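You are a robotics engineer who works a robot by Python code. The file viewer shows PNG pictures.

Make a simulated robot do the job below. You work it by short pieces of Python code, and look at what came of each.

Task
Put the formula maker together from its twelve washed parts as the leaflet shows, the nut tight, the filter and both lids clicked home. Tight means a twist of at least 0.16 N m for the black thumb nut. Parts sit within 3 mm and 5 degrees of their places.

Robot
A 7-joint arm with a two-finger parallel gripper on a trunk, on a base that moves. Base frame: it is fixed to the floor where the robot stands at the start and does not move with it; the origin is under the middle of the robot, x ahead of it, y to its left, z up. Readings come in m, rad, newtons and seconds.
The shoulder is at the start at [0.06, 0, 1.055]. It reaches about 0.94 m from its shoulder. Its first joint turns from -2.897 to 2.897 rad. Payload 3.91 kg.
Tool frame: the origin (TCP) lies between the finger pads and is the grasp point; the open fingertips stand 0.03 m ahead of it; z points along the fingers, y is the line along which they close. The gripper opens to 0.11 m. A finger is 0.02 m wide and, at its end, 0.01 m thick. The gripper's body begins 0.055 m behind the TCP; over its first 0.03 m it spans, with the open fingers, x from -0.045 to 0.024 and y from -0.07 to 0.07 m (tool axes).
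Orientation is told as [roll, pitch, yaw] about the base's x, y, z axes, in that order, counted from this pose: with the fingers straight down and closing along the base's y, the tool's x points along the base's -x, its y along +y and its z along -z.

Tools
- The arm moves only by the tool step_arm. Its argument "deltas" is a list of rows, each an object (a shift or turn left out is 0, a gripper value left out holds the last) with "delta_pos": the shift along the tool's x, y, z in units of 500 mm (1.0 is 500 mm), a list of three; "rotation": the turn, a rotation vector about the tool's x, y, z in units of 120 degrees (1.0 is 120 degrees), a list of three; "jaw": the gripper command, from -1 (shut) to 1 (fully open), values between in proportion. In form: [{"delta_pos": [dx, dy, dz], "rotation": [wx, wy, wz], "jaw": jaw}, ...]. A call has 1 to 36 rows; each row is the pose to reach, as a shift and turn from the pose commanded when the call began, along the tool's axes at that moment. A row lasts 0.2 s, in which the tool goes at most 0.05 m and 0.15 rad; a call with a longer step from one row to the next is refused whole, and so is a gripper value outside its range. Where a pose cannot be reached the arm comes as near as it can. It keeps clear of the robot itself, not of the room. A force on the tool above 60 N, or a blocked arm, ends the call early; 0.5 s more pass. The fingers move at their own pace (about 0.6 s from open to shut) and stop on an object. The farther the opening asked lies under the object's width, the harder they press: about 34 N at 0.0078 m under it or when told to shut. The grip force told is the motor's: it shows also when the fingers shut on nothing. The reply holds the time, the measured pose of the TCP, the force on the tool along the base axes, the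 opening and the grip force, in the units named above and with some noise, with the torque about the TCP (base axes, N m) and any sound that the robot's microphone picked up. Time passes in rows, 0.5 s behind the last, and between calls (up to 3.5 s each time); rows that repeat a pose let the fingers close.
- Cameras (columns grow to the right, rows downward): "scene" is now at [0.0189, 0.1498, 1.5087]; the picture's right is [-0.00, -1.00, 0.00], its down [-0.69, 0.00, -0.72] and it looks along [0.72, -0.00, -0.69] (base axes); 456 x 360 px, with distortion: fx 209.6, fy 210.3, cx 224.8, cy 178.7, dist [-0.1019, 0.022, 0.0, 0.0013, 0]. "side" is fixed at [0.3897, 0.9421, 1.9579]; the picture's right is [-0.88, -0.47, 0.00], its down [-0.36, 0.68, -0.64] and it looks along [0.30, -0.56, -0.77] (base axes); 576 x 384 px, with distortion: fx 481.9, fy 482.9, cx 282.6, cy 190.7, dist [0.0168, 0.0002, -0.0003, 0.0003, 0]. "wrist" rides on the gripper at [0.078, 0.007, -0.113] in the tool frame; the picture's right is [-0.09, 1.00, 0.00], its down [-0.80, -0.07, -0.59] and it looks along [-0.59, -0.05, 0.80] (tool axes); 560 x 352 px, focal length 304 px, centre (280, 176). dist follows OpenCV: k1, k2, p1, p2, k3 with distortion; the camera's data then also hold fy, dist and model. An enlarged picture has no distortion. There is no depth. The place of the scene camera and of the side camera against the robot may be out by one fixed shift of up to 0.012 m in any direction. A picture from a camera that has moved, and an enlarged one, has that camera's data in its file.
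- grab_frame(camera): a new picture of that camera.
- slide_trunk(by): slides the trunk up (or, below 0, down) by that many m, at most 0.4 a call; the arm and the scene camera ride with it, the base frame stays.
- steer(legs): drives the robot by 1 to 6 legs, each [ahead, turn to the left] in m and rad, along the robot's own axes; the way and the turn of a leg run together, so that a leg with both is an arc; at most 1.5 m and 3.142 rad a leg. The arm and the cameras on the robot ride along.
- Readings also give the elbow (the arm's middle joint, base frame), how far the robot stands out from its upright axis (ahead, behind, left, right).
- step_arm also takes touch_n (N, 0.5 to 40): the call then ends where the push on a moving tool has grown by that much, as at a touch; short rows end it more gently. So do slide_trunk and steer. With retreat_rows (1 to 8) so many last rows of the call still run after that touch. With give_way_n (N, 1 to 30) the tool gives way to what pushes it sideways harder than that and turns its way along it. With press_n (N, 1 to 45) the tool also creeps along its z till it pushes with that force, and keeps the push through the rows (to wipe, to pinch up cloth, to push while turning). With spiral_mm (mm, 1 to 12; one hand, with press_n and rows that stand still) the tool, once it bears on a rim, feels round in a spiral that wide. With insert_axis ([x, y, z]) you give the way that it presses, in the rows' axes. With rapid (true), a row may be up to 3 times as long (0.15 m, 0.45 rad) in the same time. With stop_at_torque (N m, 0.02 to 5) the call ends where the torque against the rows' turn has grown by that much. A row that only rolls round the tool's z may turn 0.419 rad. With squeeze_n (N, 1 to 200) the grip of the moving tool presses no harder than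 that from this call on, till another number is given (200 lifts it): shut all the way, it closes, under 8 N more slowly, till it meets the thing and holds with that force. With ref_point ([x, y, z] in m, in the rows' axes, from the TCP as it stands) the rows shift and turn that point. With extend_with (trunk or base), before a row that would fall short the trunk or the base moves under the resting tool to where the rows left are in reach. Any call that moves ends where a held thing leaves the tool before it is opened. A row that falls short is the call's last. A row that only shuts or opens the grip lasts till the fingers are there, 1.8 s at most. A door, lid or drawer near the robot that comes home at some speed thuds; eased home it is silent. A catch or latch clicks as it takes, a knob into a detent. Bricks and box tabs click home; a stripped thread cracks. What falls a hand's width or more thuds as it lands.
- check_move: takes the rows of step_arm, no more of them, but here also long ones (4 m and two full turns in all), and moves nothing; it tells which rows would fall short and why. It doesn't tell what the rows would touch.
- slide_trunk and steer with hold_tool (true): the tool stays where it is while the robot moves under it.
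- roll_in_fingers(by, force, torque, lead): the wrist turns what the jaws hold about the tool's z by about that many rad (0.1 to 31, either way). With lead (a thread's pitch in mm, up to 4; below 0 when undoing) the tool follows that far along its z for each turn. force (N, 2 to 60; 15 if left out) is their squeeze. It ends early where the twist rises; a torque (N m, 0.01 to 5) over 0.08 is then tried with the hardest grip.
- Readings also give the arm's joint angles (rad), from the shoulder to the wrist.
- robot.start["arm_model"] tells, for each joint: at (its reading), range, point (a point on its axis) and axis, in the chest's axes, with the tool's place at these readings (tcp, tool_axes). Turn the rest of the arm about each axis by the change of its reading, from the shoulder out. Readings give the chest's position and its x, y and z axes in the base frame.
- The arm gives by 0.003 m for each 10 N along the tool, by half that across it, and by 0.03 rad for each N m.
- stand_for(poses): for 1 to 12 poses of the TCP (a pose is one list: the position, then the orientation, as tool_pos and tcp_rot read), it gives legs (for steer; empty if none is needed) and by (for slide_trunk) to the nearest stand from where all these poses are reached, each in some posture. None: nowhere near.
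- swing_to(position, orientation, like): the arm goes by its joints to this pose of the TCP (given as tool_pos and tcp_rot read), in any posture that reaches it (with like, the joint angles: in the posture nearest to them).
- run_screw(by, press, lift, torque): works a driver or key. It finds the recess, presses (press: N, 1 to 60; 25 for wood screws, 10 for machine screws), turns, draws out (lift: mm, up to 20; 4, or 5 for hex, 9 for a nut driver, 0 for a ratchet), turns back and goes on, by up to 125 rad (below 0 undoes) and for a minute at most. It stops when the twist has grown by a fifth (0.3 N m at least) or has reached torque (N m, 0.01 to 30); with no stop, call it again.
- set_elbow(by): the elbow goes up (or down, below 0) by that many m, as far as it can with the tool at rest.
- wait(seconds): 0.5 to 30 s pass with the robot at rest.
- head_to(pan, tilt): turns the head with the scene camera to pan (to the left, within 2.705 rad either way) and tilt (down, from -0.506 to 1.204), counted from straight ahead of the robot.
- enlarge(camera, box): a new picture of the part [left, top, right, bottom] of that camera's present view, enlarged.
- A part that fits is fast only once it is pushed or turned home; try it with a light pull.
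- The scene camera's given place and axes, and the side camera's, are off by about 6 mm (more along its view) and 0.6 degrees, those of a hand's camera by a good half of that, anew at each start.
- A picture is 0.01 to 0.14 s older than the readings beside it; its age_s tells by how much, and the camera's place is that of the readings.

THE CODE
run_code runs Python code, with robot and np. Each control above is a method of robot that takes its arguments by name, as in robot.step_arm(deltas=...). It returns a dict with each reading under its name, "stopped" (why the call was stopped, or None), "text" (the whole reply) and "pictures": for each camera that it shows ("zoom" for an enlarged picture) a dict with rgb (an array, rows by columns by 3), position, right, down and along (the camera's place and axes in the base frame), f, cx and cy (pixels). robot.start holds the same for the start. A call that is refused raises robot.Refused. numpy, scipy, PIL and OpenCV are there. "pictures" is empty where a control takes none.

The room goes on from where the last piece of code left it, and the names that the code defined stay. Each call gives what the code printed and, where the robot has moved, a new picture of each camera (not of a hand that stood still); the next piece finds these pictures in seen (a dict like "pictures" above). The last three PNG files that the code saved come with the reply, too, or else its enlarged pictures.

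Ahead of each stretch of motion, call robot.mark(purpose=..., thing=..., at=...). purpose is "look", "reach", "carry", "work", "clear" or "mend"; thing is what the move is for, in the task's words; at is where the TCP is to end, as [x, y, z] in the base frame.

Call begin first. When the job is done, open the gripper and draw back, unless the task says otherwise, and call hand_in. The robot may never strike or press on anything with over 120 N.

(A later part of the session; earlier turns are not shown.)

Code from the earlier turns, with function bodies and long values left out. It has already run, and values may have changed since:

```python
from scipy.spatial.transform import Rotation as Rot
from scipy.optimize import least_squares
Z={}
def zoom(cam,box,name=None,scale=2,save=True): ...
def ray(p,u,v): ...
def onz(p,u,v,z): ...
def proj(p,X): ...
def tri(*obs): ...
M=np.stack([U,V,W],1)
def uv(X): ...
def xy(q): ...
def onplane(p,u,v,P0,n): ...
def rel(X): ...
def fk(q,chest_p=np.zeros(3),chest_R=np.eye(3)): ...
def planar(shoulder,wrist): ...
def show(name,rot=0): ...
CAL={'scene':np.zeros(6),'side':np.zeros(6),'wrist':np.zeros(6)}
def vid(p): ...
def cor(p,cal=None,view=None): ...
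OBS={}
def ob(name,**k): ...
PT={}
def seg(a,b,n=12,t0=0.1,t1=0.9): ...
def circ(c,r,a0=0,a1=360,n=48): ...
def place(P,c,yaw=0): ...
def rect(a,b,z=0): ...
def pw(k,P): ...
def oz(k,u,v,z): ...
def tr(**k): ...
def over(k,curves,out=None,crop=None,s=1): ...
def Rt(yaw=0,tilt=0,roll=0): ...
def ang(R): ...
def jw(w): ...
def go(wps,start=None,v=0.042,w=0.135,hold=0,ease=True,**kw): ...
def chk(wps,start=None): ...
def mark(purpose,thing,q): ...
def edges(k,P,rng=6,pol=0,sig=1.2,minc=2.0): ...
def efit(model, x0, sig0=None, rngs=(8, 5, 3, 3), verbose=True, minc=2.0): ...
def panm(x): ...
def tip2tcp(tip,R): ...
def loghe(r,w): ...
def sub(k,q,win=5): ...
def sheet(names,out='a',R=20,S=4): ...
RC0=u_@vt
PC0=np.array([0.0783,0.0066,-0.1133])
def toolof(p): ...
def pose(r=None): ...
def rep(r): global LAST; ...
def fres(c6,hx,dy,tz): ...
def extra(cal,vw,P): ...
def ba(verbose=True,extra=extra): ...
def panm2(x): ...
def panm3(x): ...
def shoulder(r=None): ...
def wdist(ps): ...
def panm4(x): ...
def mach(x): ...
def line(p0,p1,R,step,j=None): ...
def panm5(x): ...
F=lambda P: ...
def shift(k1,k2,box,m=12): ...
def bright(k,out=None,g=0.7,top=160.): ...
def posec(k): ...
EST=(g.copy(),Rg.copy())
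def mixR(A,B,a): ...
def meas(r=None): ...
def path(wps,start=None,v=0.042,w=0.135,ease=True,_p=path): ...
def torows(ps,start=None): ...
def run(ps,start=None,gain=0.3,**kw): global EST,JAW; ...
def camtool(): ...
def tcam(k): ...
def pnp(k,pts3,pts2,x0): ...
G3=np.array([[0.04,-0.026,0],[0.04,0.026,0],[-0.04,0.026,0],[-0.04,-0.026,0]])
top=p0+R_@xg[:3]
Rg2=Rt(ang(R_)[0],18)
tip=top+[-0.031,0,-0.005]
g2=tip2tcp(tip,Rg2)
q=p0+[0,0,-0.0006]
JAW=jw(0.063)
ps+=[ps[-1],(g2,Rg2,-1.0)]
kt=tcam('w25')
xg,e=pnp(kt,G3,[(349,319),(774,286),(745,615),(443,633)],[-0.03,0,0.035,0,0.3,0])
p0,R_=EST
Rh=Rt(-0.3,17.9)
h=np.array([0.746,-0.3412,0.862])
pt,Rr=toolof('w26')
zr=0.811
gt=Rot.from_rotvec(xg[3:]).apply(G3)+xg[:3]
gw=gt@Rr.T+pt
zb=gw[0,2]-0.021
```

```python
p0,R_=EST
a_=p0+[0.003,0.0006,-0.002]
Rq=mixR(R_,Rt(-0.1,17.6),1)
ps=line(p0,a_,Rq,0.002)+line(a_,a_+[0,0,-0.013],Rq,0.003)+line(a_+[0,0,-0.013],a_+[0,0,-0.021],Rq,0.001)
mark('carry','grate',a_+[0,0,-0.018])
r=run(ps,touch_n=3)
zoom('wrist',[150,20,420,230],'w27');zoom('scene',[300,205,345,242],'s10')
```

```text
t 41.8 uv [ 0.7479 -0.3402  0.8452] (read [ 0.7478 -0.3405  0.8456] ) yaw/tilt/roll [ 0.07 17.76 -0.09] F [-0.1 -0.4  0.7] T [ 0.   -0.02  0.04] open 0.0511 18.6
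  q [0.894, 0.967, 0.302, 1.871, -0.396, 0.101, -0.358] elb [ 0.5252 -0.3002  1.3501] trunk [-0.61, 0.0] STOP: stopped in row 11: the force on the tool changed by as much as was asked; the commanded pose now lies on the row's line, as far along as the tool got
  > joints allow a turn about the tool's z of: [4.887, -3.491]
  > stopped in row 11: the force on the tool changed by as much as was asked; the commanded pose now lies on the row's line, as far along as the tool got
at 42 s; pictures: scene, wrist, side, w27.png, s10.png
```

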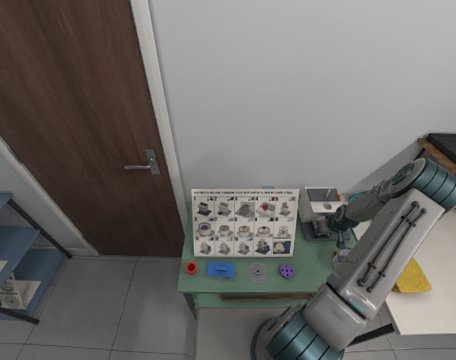

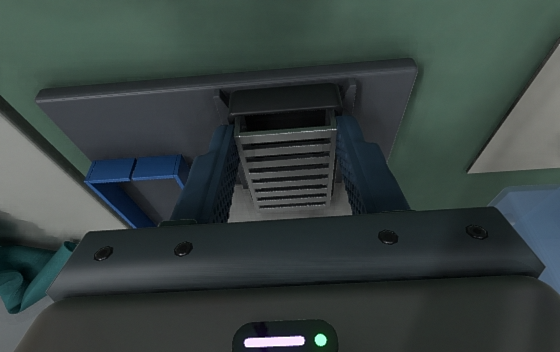

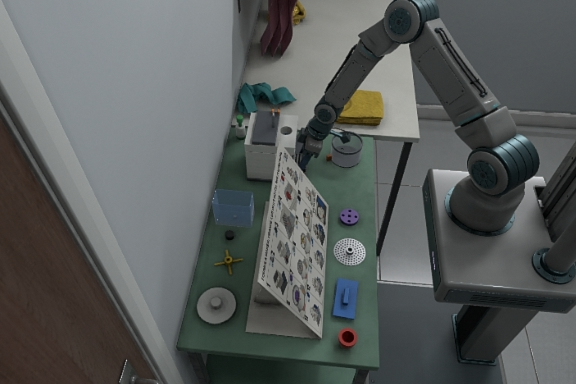

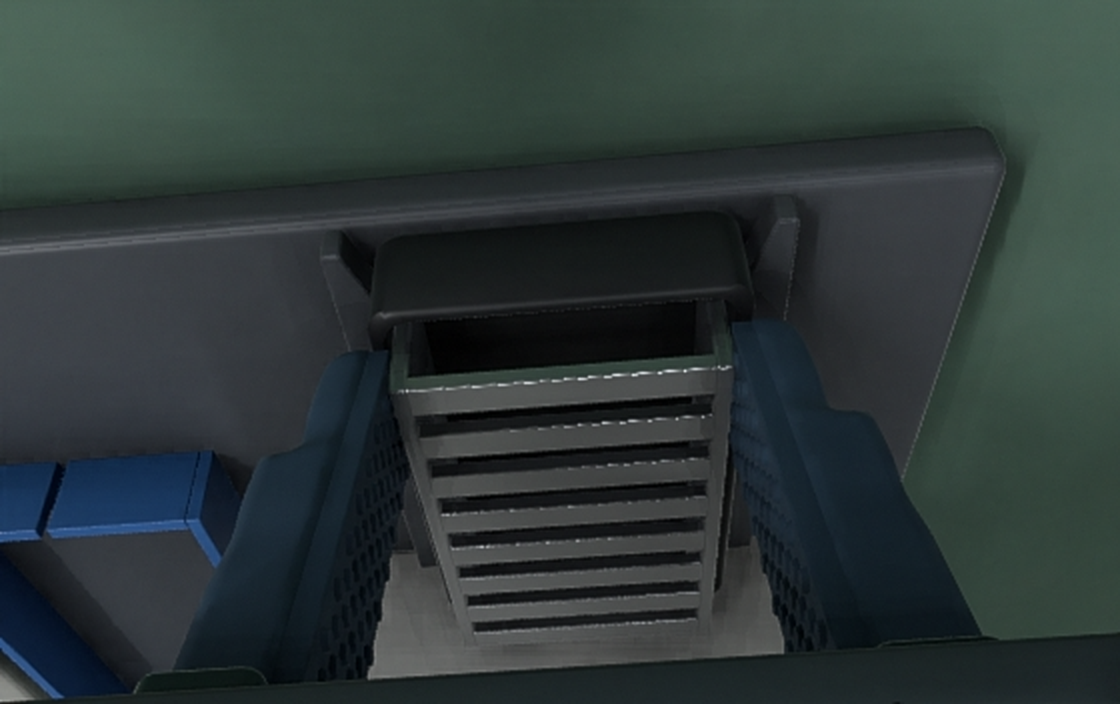

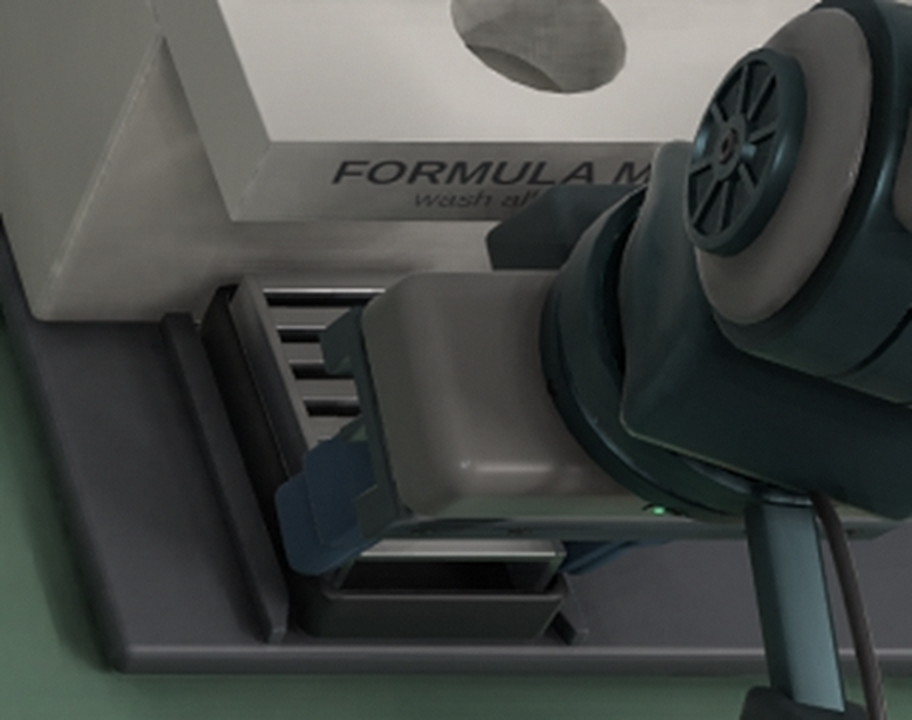

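```python
p0,R_=EST
mark('clear','grate',[0.70,-0.33,0.885])
q=p0+[0,0,0.0006]
r=run([(q,R_,JAW),(q,R_,jw(0.064))])
zoom('wrist',[150,20,420,230],'w28')
fg=np.array([0.6057,0.2293,0.8345])
mark('reach','red funnel',fg)
wps=[([0.73,-0.339,0.865],Rt(0,17)),([0.675,-0.29,0.915],Rt(0,9)),([0.635,-0.12,0.93],Rt(0,0)),([0.62,0.12,0.925],Rt(0,0),0.062),(fg+[0,0,0.045],Rt(0,0))]
chk(wps);print(wdist(path(wps)))
r=go(wps)
zoom('wrist',[200,20,400,150],'w29');zoom('scene',[295,180,370,255],'s11')
```

```text
t 42.5 uv [ 0.748  -0.3403  0.845 ] (read [ 0.7479 -0.3405  0.8455] ) yaw/tilt/roll [ 0.06 17.73 -0.07] F [ 0.3  0.3 -0.9] T [ 0.02 -0.03  0.  ] open 0.0643 0.0
  q [0.894, 0.967, 0.302, 1.871, -0.396, 0.103, -0.358] elb [ 0.5206 -0.3017  1.3525] trunk [-0.61, 0.0]  
  > joints allow a turn about the tool's z of: [4.887, -3.491]
  meas-cmd [ 0.1 -0.1 -0.7] [-0.   -0.02  0.02]
18 every row is in reach
[0.482 0.456 0.43  0.405 0.383 0.365 0.35  0.337 0.328 0.325 0.326 0.333 0.344 0.358 0.376 0.395 0.409 0.416]
rows 18
t 46.6 uv [0.6089 0.2306 0.8796] (read [0.6086 0.2297 0.8791] ) yaw/tilt/roll [-0.32 -0.02 -0.16] F [ 0.2 -1.2  0.2] T [0.03 0.02 0.03] open 0.0623 0.0
  q [-0.752, 0.759, -0.009, 2.133, 0.021, 0.251, 0.733] elb [0.5167 0.1462 1.4155] trunk [-0.61, 0.0]  
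  > joints allow a turn about the tool's z of: [3.316, -4.887]
  meas-cmd [ 3.   0.8 -0.2] [-0.35 -0.03 -0.15]
at 47 s; pictures: scene, wrist, side, w28.png, w29.png, s11.png
```

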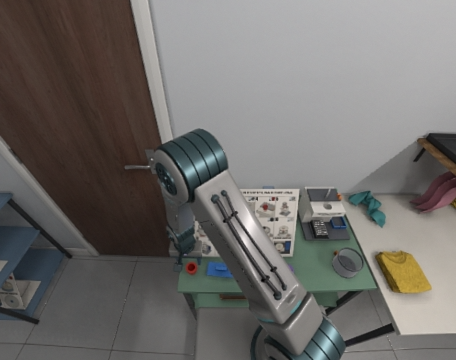

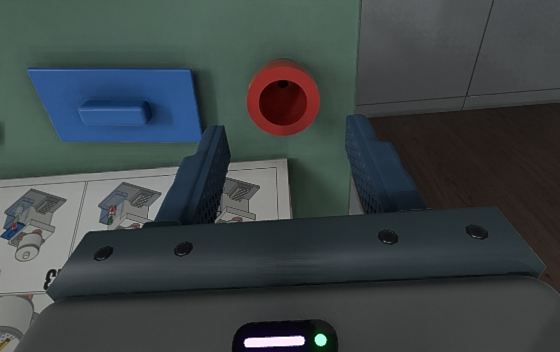

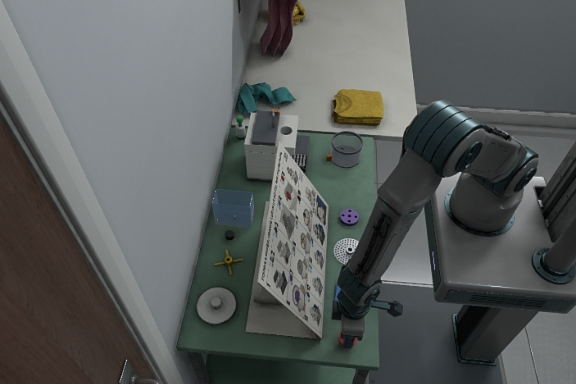

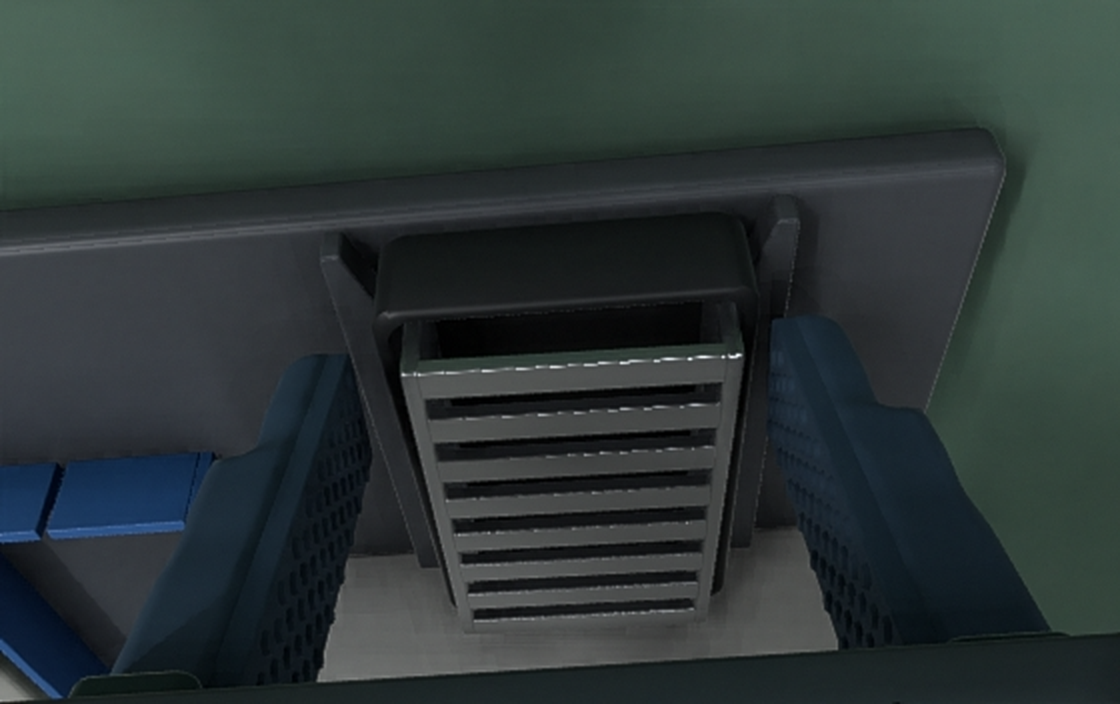

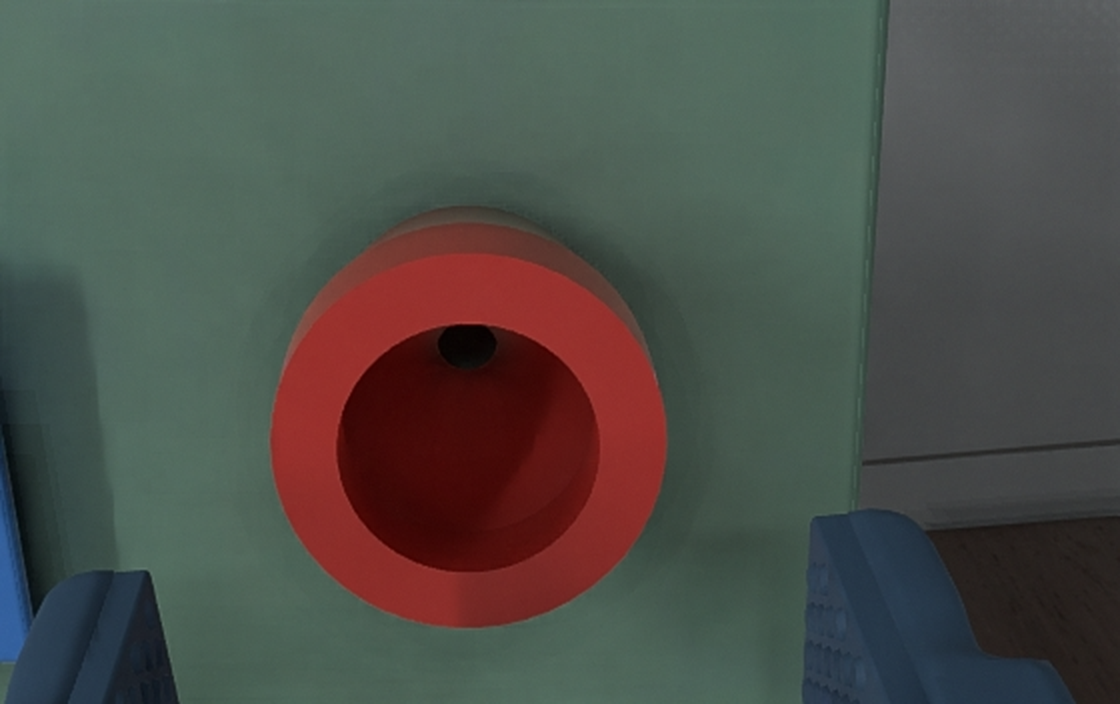

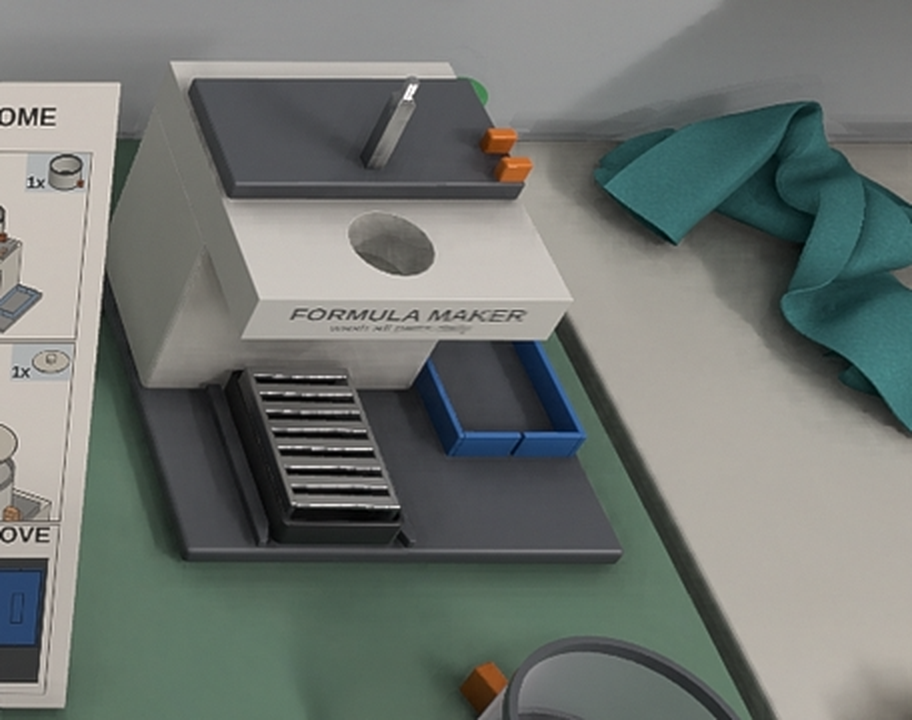

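```python
G3w=np.array([[-0.04,-0.026,0],[-0.04,0.026,0],[0.04,0.026,0],[0.04,-0.026,0]])
x,e=pnp('w28',G3w,[(400,375),(745,353),(709,622),(464,633)],[0.789,-0.341,0.817,0,0,0]);print(x[:3],np.degrees(x[3:]),e)
print('scene',[oz('s11',*q,0.817) for q in [(293,509),(399,510),(347,370),(246,369)]])
def funm(x):
    c=x[:3]
    return [('w29',circ(c,x[3])),('w29',circ(c,x[4])),('w29',circ(c+[0,0,-x[5]],x[3],130,230,16)),('dE',circ(c,x[3],180,360,24)),('dE',circ(c,x[4])),('s2',circ(c,x[4]))]
c0=oz('w29',469,445,0.813);print(c0)
xf=efit(funm,[*c0,0.0225,0.015,0.009],rngs=(14,8,4,3))
over('w29',[m[1] for m in funm(xf)[:3]]+[circ([xf[0],xf[1],0.779],0.0175)])
pt,Rr=toolof('w29');print('rel',xf[:3]-pt)
zoom('wrist',[10,50,230,170],'w30')
```

```text
[ 0.7884 -0.3396  0.8191] [ 0.0232  0.1164 -1.2833] [-0.5 -0.6  0.4  0.5 -1.  -0.6  1.2  0.7]
scene [array([ 0.7485, -0.3152,  0.817 ]), array([ 0.7481, -0.366 ,  0.817 ]), array([ 0.8286, -0.3686,  0.817 ]), array([ 0.8291, -0.3171,  0.817 ])]
[0.6049 0.2294 0.813 ]
fit [0.6057 0.2292 0.8135 0.0227 0.0151 0.011 ] n 232 med 0.46 [('w29', 48, 0.0), ('w29', 48, -0.0), ('w29', 15, -0.0), ('dE', 24, 1.3), ('dE', 48, 0.5), ('s2', 43, 0.5)]
rel [-0.0032 -0.0014 -0.066 ]
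at 47 s; pictures: w29.png, w30.png
```

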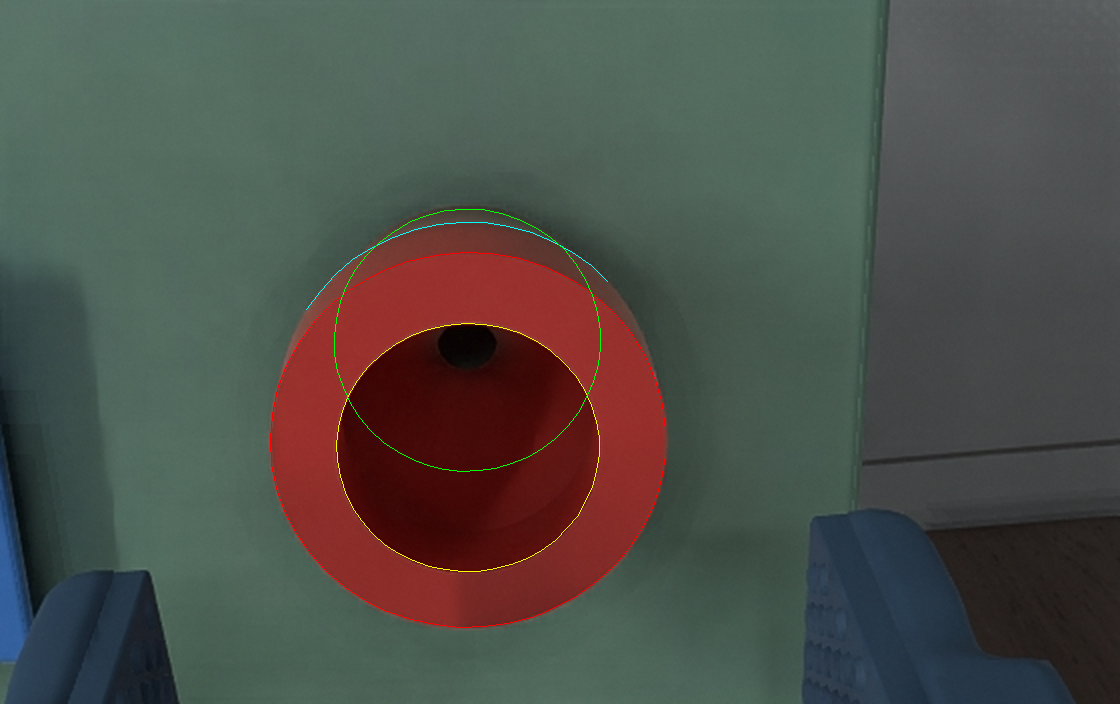

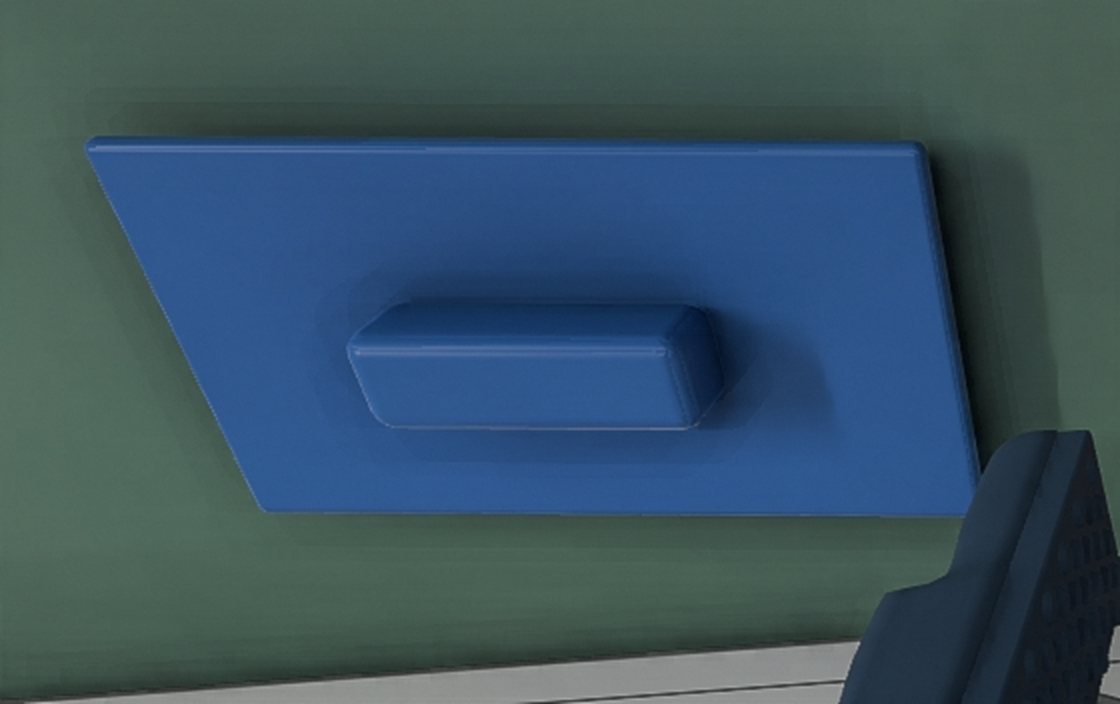

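```python
EST=toolof('w29')
Rv=Rt(0,0);fg=np.array([xf[0],xf[1],0.8355])
mark('reach','red funnel',fg)
ps=path([(fg+[0,0,0.018],Rv,0.058),(fg,Rv)],v=0.02);ps+=[ps[-1],(fg,Rv,-1.0)]
r=run(ps,squeeze_n=15)
zoom('wrist',[190,60,390,190],'w31')
if 0.040<r['opening']<0.047:
    h=np.array([0.8100,-0.3414,1.010])
    mark('carry','red funnel',[0.81,-0.3414,0.975])
    wps=[(fg+[0.002,-0.01,0.06],Rv),([0.635,0.08,0.97],Rv),([0.665,-0.18,1.02],Rv),([0.735,-0.315,1.035],Rv),(h,Rv)]
    print(wdist(path(wps)))
    r=go(wps)
    zoom('wrist',[130,20,450,220],'w32');zoom('side',[250,100,320,150],'d4')
```

```text
t 48.9 uv [0.6056 0.227  0.8363] (read [0.606  0.2279 0.8363] ) yaw/tilt/roll [-0.07 -0.05  0.  ] F [-0.2 -0.7 -1.1] T [-0.01 -0.02  0.  ] open 0.0441 13.4
  q [-0.752, 0.869, -0.005, 2.112, 0.023, 0.162, 0.728] elb [0.5377 0.1676 1.3809] trunk [-0.61, 0.0]  
  > mean force: [-0.18, 0.07, 0.06]
  > joints allow a turn about the tool's z of: [3.491, -4.887]
  meas-cmd [ 0.1 -1.8  0.8] [-0.07 -0.07 -0.03]
[0.42  0.408 0.391 0.375 0.362 0.352 0.346 0.343 0.344 0.351 0.364 0.382 0.406 0.437 0.472 0.512 0.551 0.574 0.586]
rows 19
t 53.2 uv [ 0.8113 -0.3442  1.0073] (read [ 0.8113 -0.3432  1.0079] ) yaw/tilt/roll [ 0.04 -0.15  0.06] F [0.2 0.6 0.3] T [-0.01  0.02 -0.01] open 0.0441 13.1
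  q [0.56, 0.775, 0.051, 1.496, -0.045, 0.873, -0.496] elb [ 0.5568 -0.2029  1.411 ] trunk [-0.61, 0.0]  
  > joints allow a turn about the tool's z of: [4.189, -3.142]
  meas-cmd [ 1.3 -2.3 -2.4] [ 0.   -0.14  0.04]
at 53 s; pictures: scene, wrist, side, w31.png, w32.png, d4.png
```

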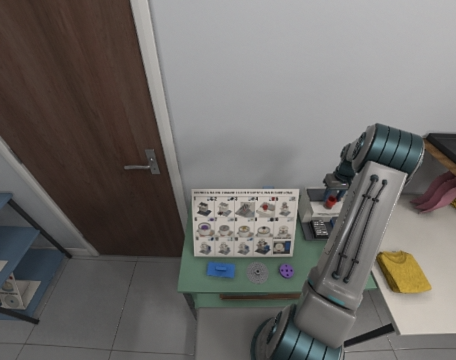

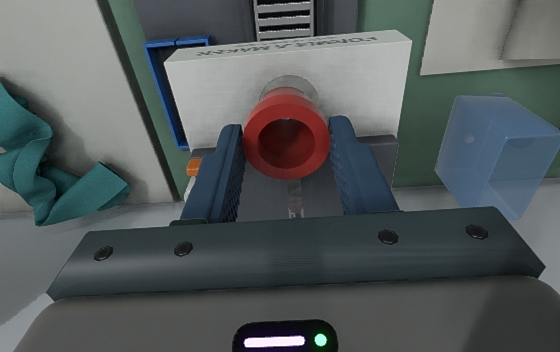

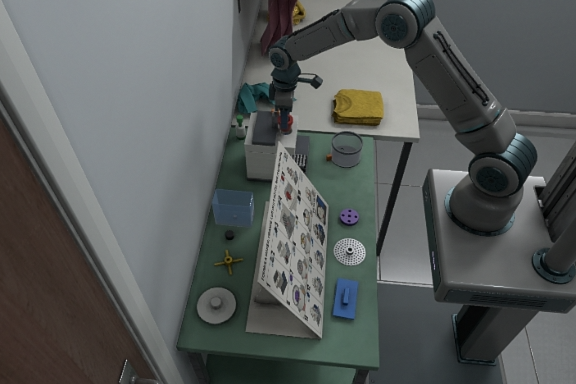

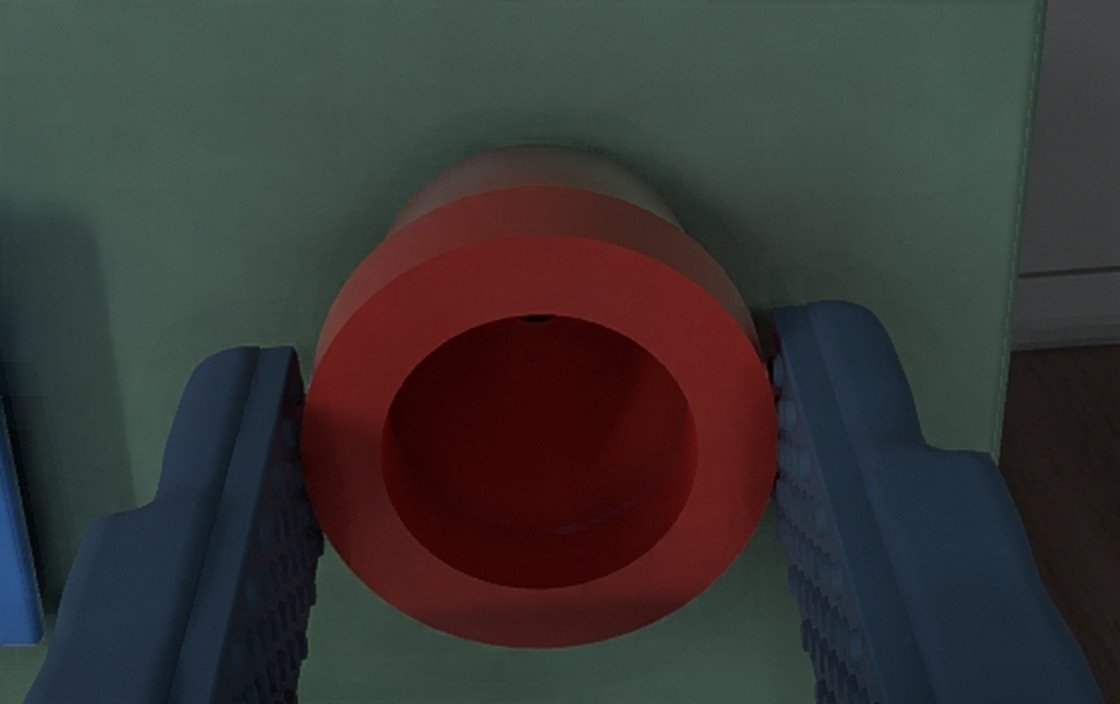

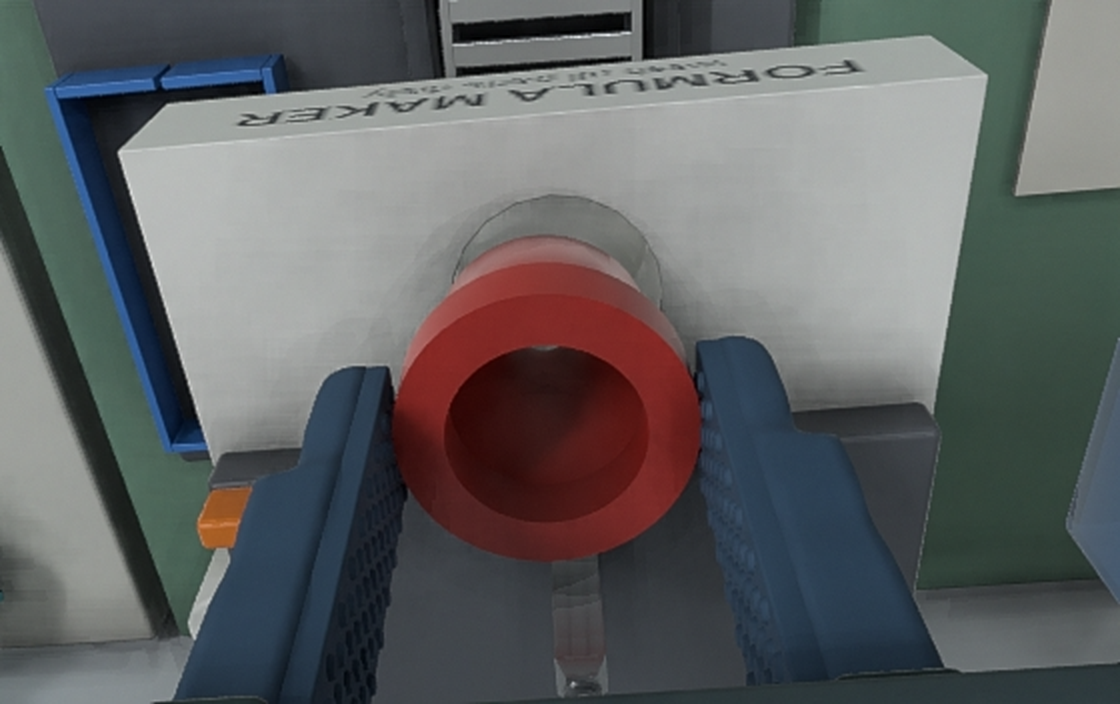

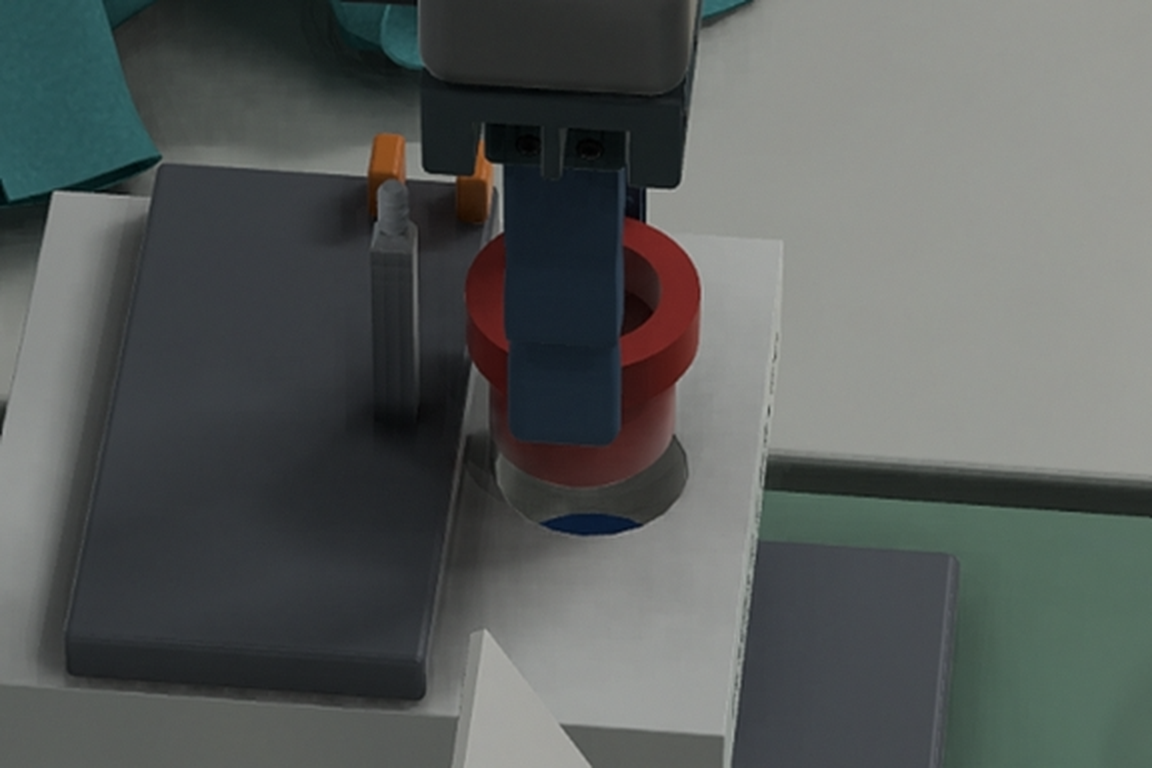

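```python
ob('hFLT',w32=(987,76));ob('hFRT',w32=(118,152));ob('hFLB',w32=(931,36));ob('hFRB',w32=(168,103),s6=(553,340),s11=(553,340));ob('seatFR',w32=(48,89))
ob('standBR',w32=(1015,195),dG=(878,368),w26=(0,0));del OBS['standBR']['w26']
names,sg=ba()
for n,s_ in zip(names,sg):
    if n[0]=='h' or n in('tip','seatFR'): print(n,uv(PT[n]),s_)
st=posec('w32');print('tool',st[0],ang(st[1]))
zt=0.9422
xh=efit(lambda x:[('w32',circ([x[0],x[1],zt],x[2],85,275,30))],[0.81,-0.3414,0.0185],rngs=(10,5,3))
xh2=efit(lambda x:[('d4',circ([x[0],x[1],zt],x[2],20,200,30))],[0.81,-0.3414,0.0185],rngs=(10,5,3))
xf2=efit(lambda x:[('w32',circ(x[:3],0.0225)),('w32',circ(x[:3],0.015))],[*(st[0]+[0,0,-0.022])],rngs=(14,8,4,3))
xf3=efit(lambda x:[('w32',circ([x[0],x[1],xf2[2]-0.034],x[2],140,220,16))],[xf2[0],xf2[1],0.0175],sig0=[1e-6,1e-6,1],rngs=(10,5,3))
xf4=efit(lambda x:[('d4',circ([x[0],x[1],xf2[2]],0.0225,160,250,16)),('d4',circ([x[0],x[1],xf2[2]],0.0225,-40,40,16)),('d4',circ([x[0],x[1],xf2[2]-0.034],0.0175,40,140,16))],xf2[:2],rngs=(10,5,3))
print('need',xh[:2]-xf2[:2],xh2[:2]-xf4[:2],'in hand',xf2-st[0])
```

```text
scene [ 0.0077 -0.0051 -0.0118 -0.0022 -0.0061 -0.0028]
side [-0.0032  0.001   0.0146  0.0009  0.0039  0.0002]
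wrist [-0.0025 -0.0018  0.0002 -0.0045 -0.0015 -0.0023]
wrist sigma [0.0004 0.0003 0.0005 0.0018 0.0018 0.0017] fing [ 0.1   0.09  0.11 -0.36 -0.14  0.13  0.02 -0.65 -0.06 -0.01 -0.16  0.65 -0.1  -0.08  0.26  0.22]
large [('seatFL', 's4', array([ 0.2, -3.9])), ('hFRB', 's6', array([-5.1, -1.4]))]
hFLT [ 0.7787 -0.2716  0.9414] [0.0006 0.0005 0.0008]
hFLB [ 0.7785 -0.2717  0.9125] [0.0007 0.0005 0.0008]
hBLT [ 0.926  -0.2722  0.9414] [0.001  0.0007 0.0011]
hBRT [ 0.9259 -0.4128  0.9406] [0.0014 0.0011 0.0014]
hFRT [ 0.7779 -0.4111  0.9423] [0.0009 0.0007 0.0011]
hole [ 0.8097 -0.3416  0.9417] [0.0009 0.0007 0.001 ]
tip [ 0.8482 -0.3417  1.0099] [0.0012 0.0008 0.0012]
seatFR [ 0.794  -0.4788  0.8083] [0.0012 0.001  0.0016]
hFRB [ 0.7774 -0.4111  0.9133] [0.0011 0.0009 0.0021]
tool [ 0.812  -0.3442  1.0078] [ 0.0292 -0.096   0.0533]
fit [ 0.8099 -0.3418  0.0189] n 29 med 0.3 [('w32', 26, -0.0)]
fit [ 0.8101 -0.3413  0.0188] n 33 med 0.23 [('d4', 30, 0.0)]
fit [ 0.8123 -0.3444  0.9854] n 99 med 0.26 [('w32', 48, -0.2), ('w32', 48, 0.3)]
fit [ 0.8123 -0.3444  0.0182] n 17 med 0.12 [('w32', 14, -0.1)]
fit [ 0.8123 -0.3439] n 47 med 0.82 [('d4', 14, -0.7), ('d4', 16, -0.7), ('d4', 15, -0.8)]
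need [-0.0024  0.0026] [-0.0022  0.0026] in hand [ 0.0004 -0.0002 -0.0224]
at 53 s; pictures: none, as the robot has not moved
```

```python
EST=st;p0,R_=EST
a_=p0+[-0.0023,0.0026,-0.004]
ps=line(p0,a_,R_,0.003)+line(a_,a_+[0,0,-0.008],R_,0.002)+line(a_+[0,0,-0.008],a_+[0,0,-0.026],R_,0.004)+line(a_+[0,0,-0.026],a_+[0,0,-0.033],R_,0.001)
mark('carry','red funnel',a_+[0,0,-0.03])
r=run(ps,touch_n=4)
zoom('wrist',[130,20,450,220],'w33');zoom('side',[250,100,320,150],'d5')
```

```text
t 56.9 uv [ 0.8084 -0.3395  0.9757] (read [ 0.8089 -0.3394  0.9753] ) yaw/tilt/roll [-0.   -0.09 -0.07] F [ 0.3 -3.2  1.5] T [-0.16  0.01  0.05] open 0.0441 13.6
  q [0.553, 0.819, 0.045, 1.524, -0.049, 0.801, -0.489] elb [ 0.5632 -0.2081  1.3972] trunk [-0.61, 0.0] STOP: stopped in row 16: the force on the tool changed by as much as was asked; the commanded pose now lies on the row's line, as far along as the tool got
  > joints allow a turn about the tool's z of: [4.189, -3.142]
  > stopped in row 16: the force on the tool changed by as much as was asked; the commanded pose now lies on the row's line, as far along as the tool got
at 57 s; pictures: scene, wrist, side, w33.png, d5.png
```

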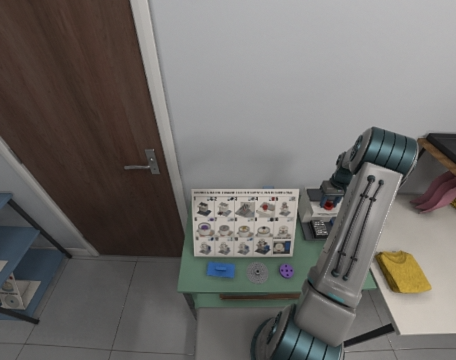

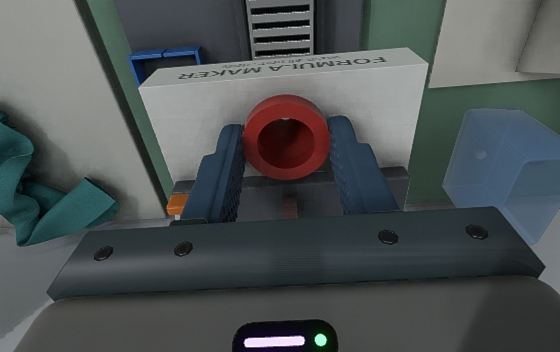

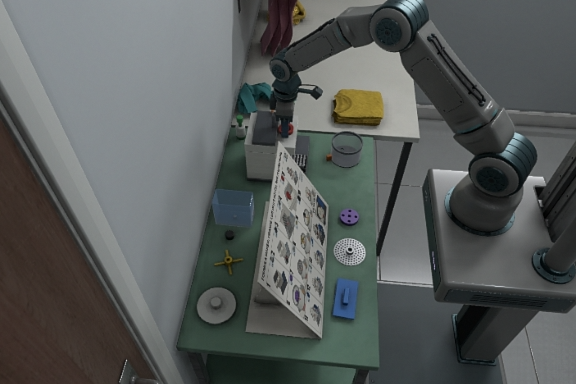

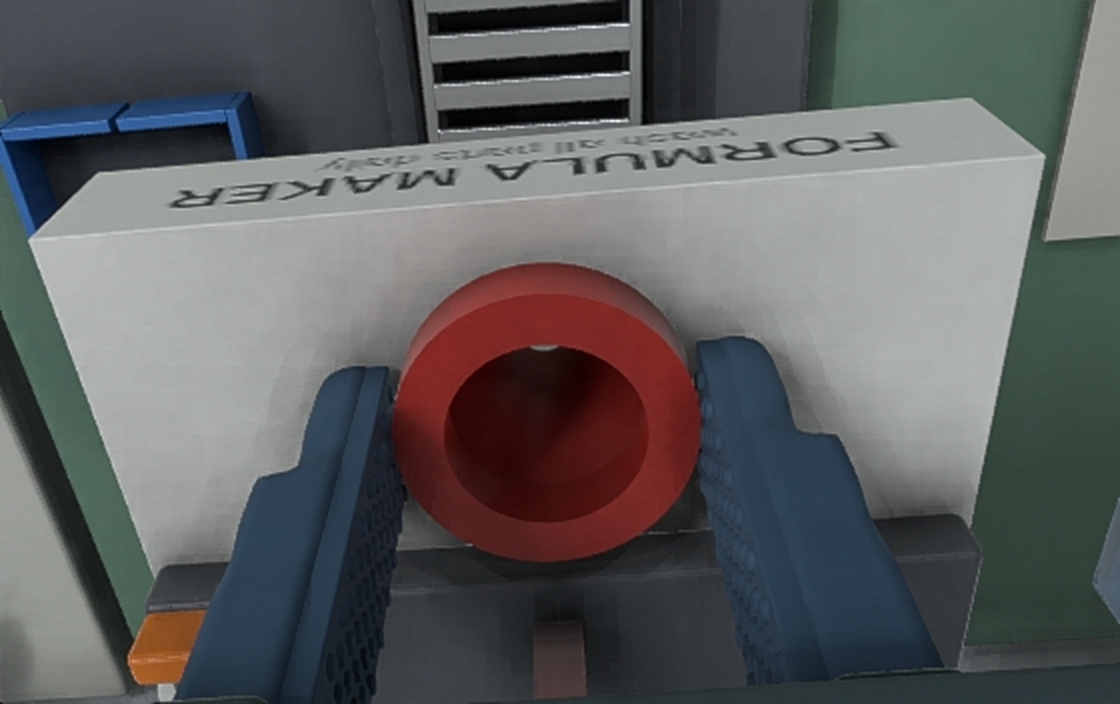

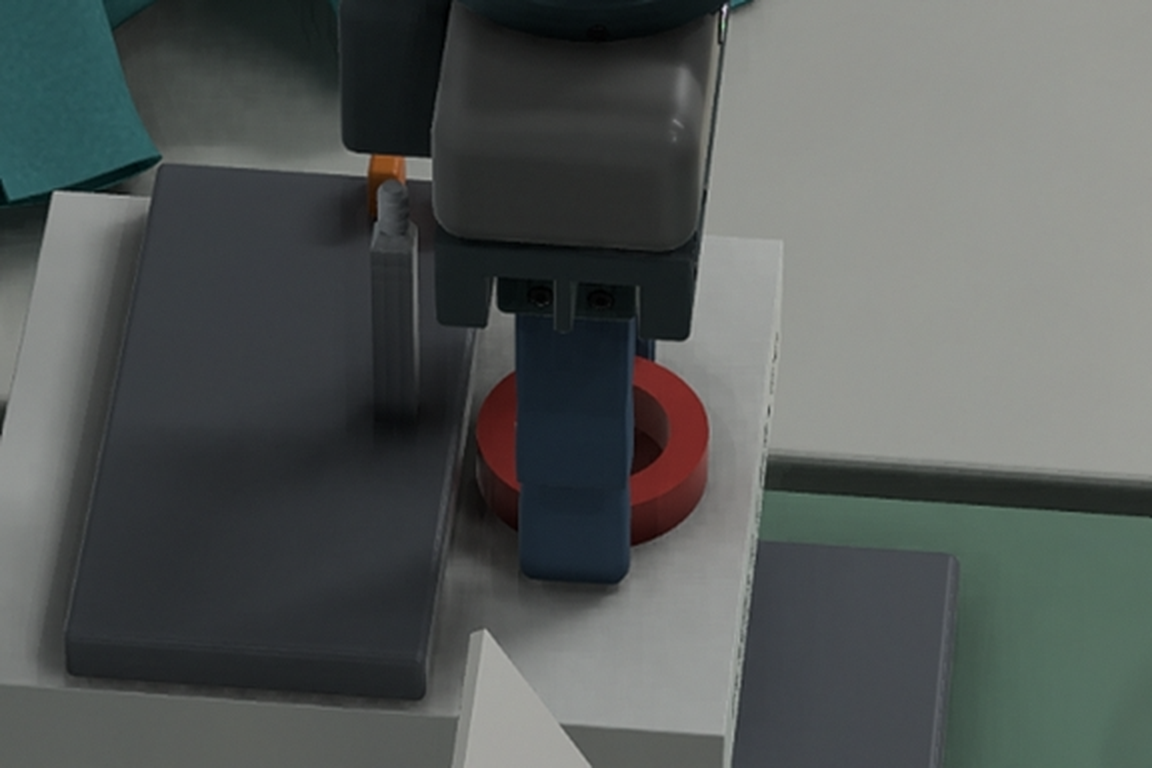

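```python
zoom('side',[315,122,375,175],'dH',save=False)
def bowlm(x):
    c=np.array([x[0],x[1],x[2]]);ro,ri,rb=x[3:6]
    b=np.array([x[0],x[1],0.779])
    return [('dH',circ(c,ro,170,370,30)),('dH',circ(c,ri,0,360,48)),('dH',circ(b,rb,40,150,20)),('s1',circ(c,ro,-80,80,30)),('s1',circ(c,ri)),('s1',circ(b,rb,110,230,20)),
            ('w12',circ(c,ro,-10,50,20)),('w1',circ(c,ro,-30,60,20)),('w1',circ(b,rb,100,200,20))]
xb=efit(bowlm,[0.6167,-0.4087,0.843,0.054,0.05,0.052],rngs=(12,8,5,3,3))
cb=[circ(xb[:3],xb[3]),circ(xb[:3],xb[4]),circ([xb[0],xb[1],0.779],xb[5])]
over('dH',cb);over('w12',cb);over('w25',cb)
```

```text
fit [ 0.6164 -0.4092  0.845   0.0519  0.0489  0.0489] n 191 med 0.58 [('dH', 20, -0.4), ('dH', 28, 0.0), ('dH', 20, 0.1), ('s1', 12, 0.2), ('s1', 41, -0.2), ('s1', 20, 0.4), ('w12', 7, -1.2), ('w1', 18, 0.3), ('w1', 19, -0.2)]
at 57 s; pictures: dH.png, w12.png, w25.png
```

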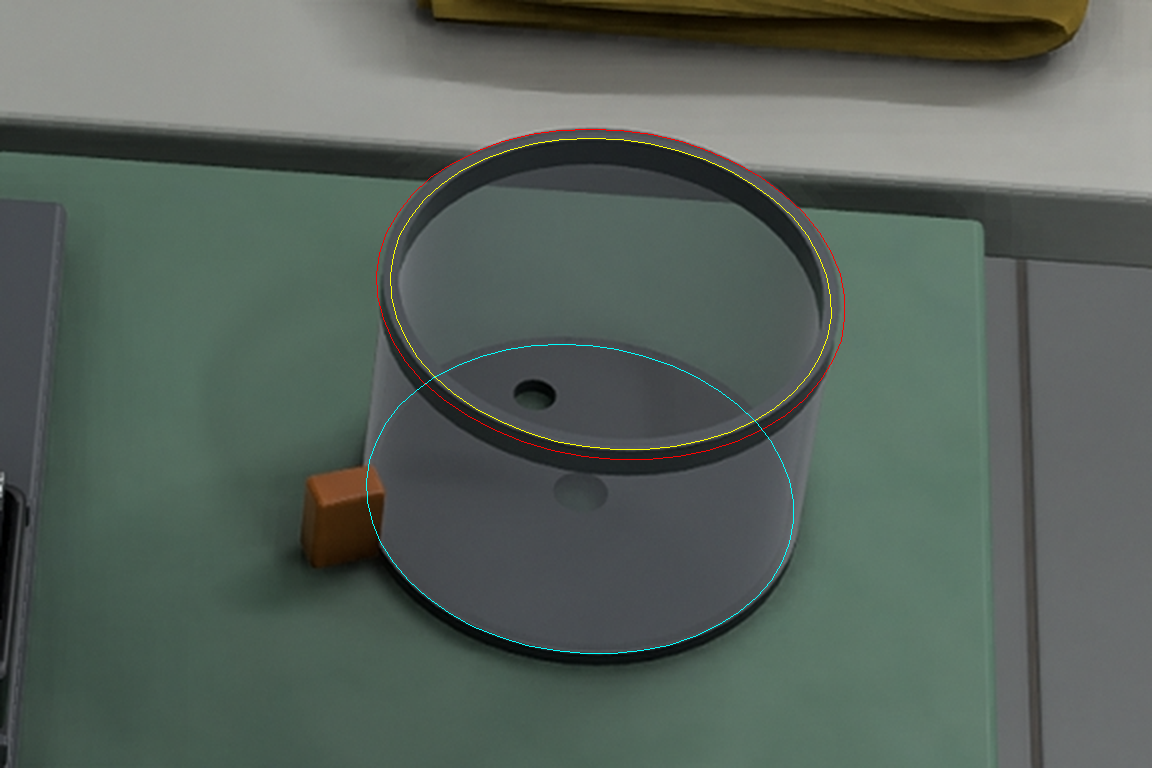

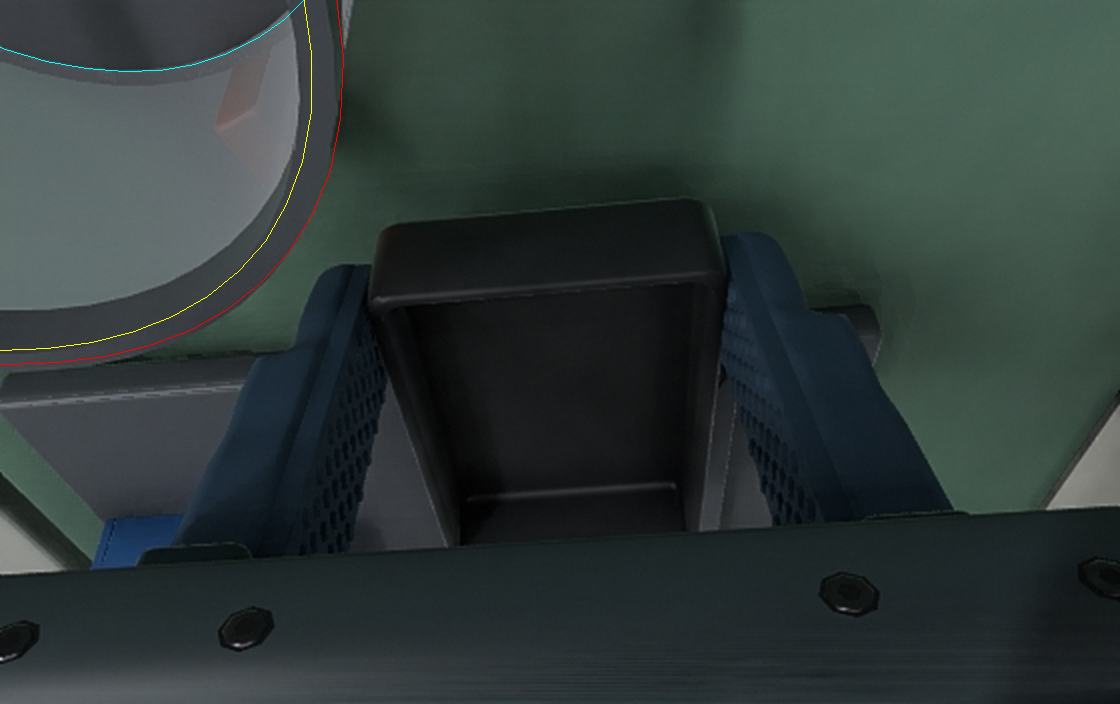

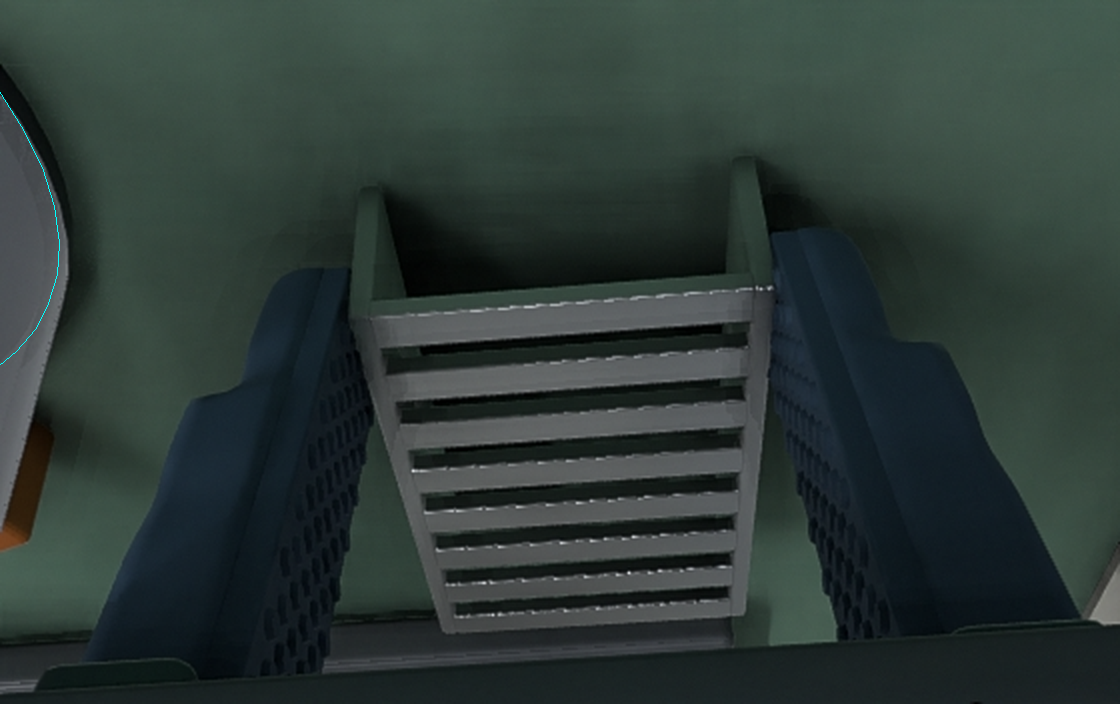

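```python
p0,R_=EST
mark('clear','red funnel',[0.79,-0.345,1.01])
q=p0+[0,-0.0005,-0.001]
r=run([(q,R_,JAW),(q,R_,jw(0.058))])
bg=np.array([0.6164,-0.4092,0.855]);Rb=Rt(55,0)
mark('reach','bowl',bg)
wps=[(q+[-0.004,0,0.028],Rt(0,0),0.062),([0.73,-0.368,1.015],Rt(22,0),0.10),([0.635,-0.403,0.955],Rt(50,0),0.11),(bg+[0,0,0.038],Rb,0.11)]
chk(wps)
r=go(wps)
zoom('wrist',[140,10,430,200],'w34');zoom('side',[250,100,320,150],'d6')
```

```text
t 57.6 uv [ 0.8061 -0.3396  0.9752] (read [ 0.8079 -0.3388  0.9745] ) yaw/tilt/roll [ 0.15 -0.24  0.01] F [-0.8  0.3  1.6] T [-0.08  0.01 -0.02] open 0.0582 0.1
  q [0.555, 0.819, 0.045, 1.525, -0.049, 0.801, -0.489] elb [ 0.5632 -0.2081  1.3972] trunk [-0.61, 0.0]  
  > joints allow a turn about the tool's z of: [4.189, -3.142]
  meas-cmd [-1.7  0.8  0.3] [ 0.14 -0.12  0.09]
11 every row is in reach
rows 11
t 60.2 uv [ 0.6164 -0.4111  0.8928] (read [ 0.6165 -0.4113  0.8939] ) yaw/tilt/roll [55.18  0.06 -0.22] F [0.  0.5 0.8] T [-0.01 -0.02 -0.03] open 0.1099 0.1
  q [1.021, 0.812, 0.201, 1.92, -0.342, 0.44, -1.532] elb [ 0.4716 -0.3027  1.4003] trunk [-0.61, 0.0]  
  > joints allow a turn about the tool's z of: [5.76, -2.094]
  meas-cmd [ 0.  -2.   0.4] [ 0.14  0.06 -0.17]
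at 60 s; pictures: scene, wrist, side, w34.png, d6.png
```

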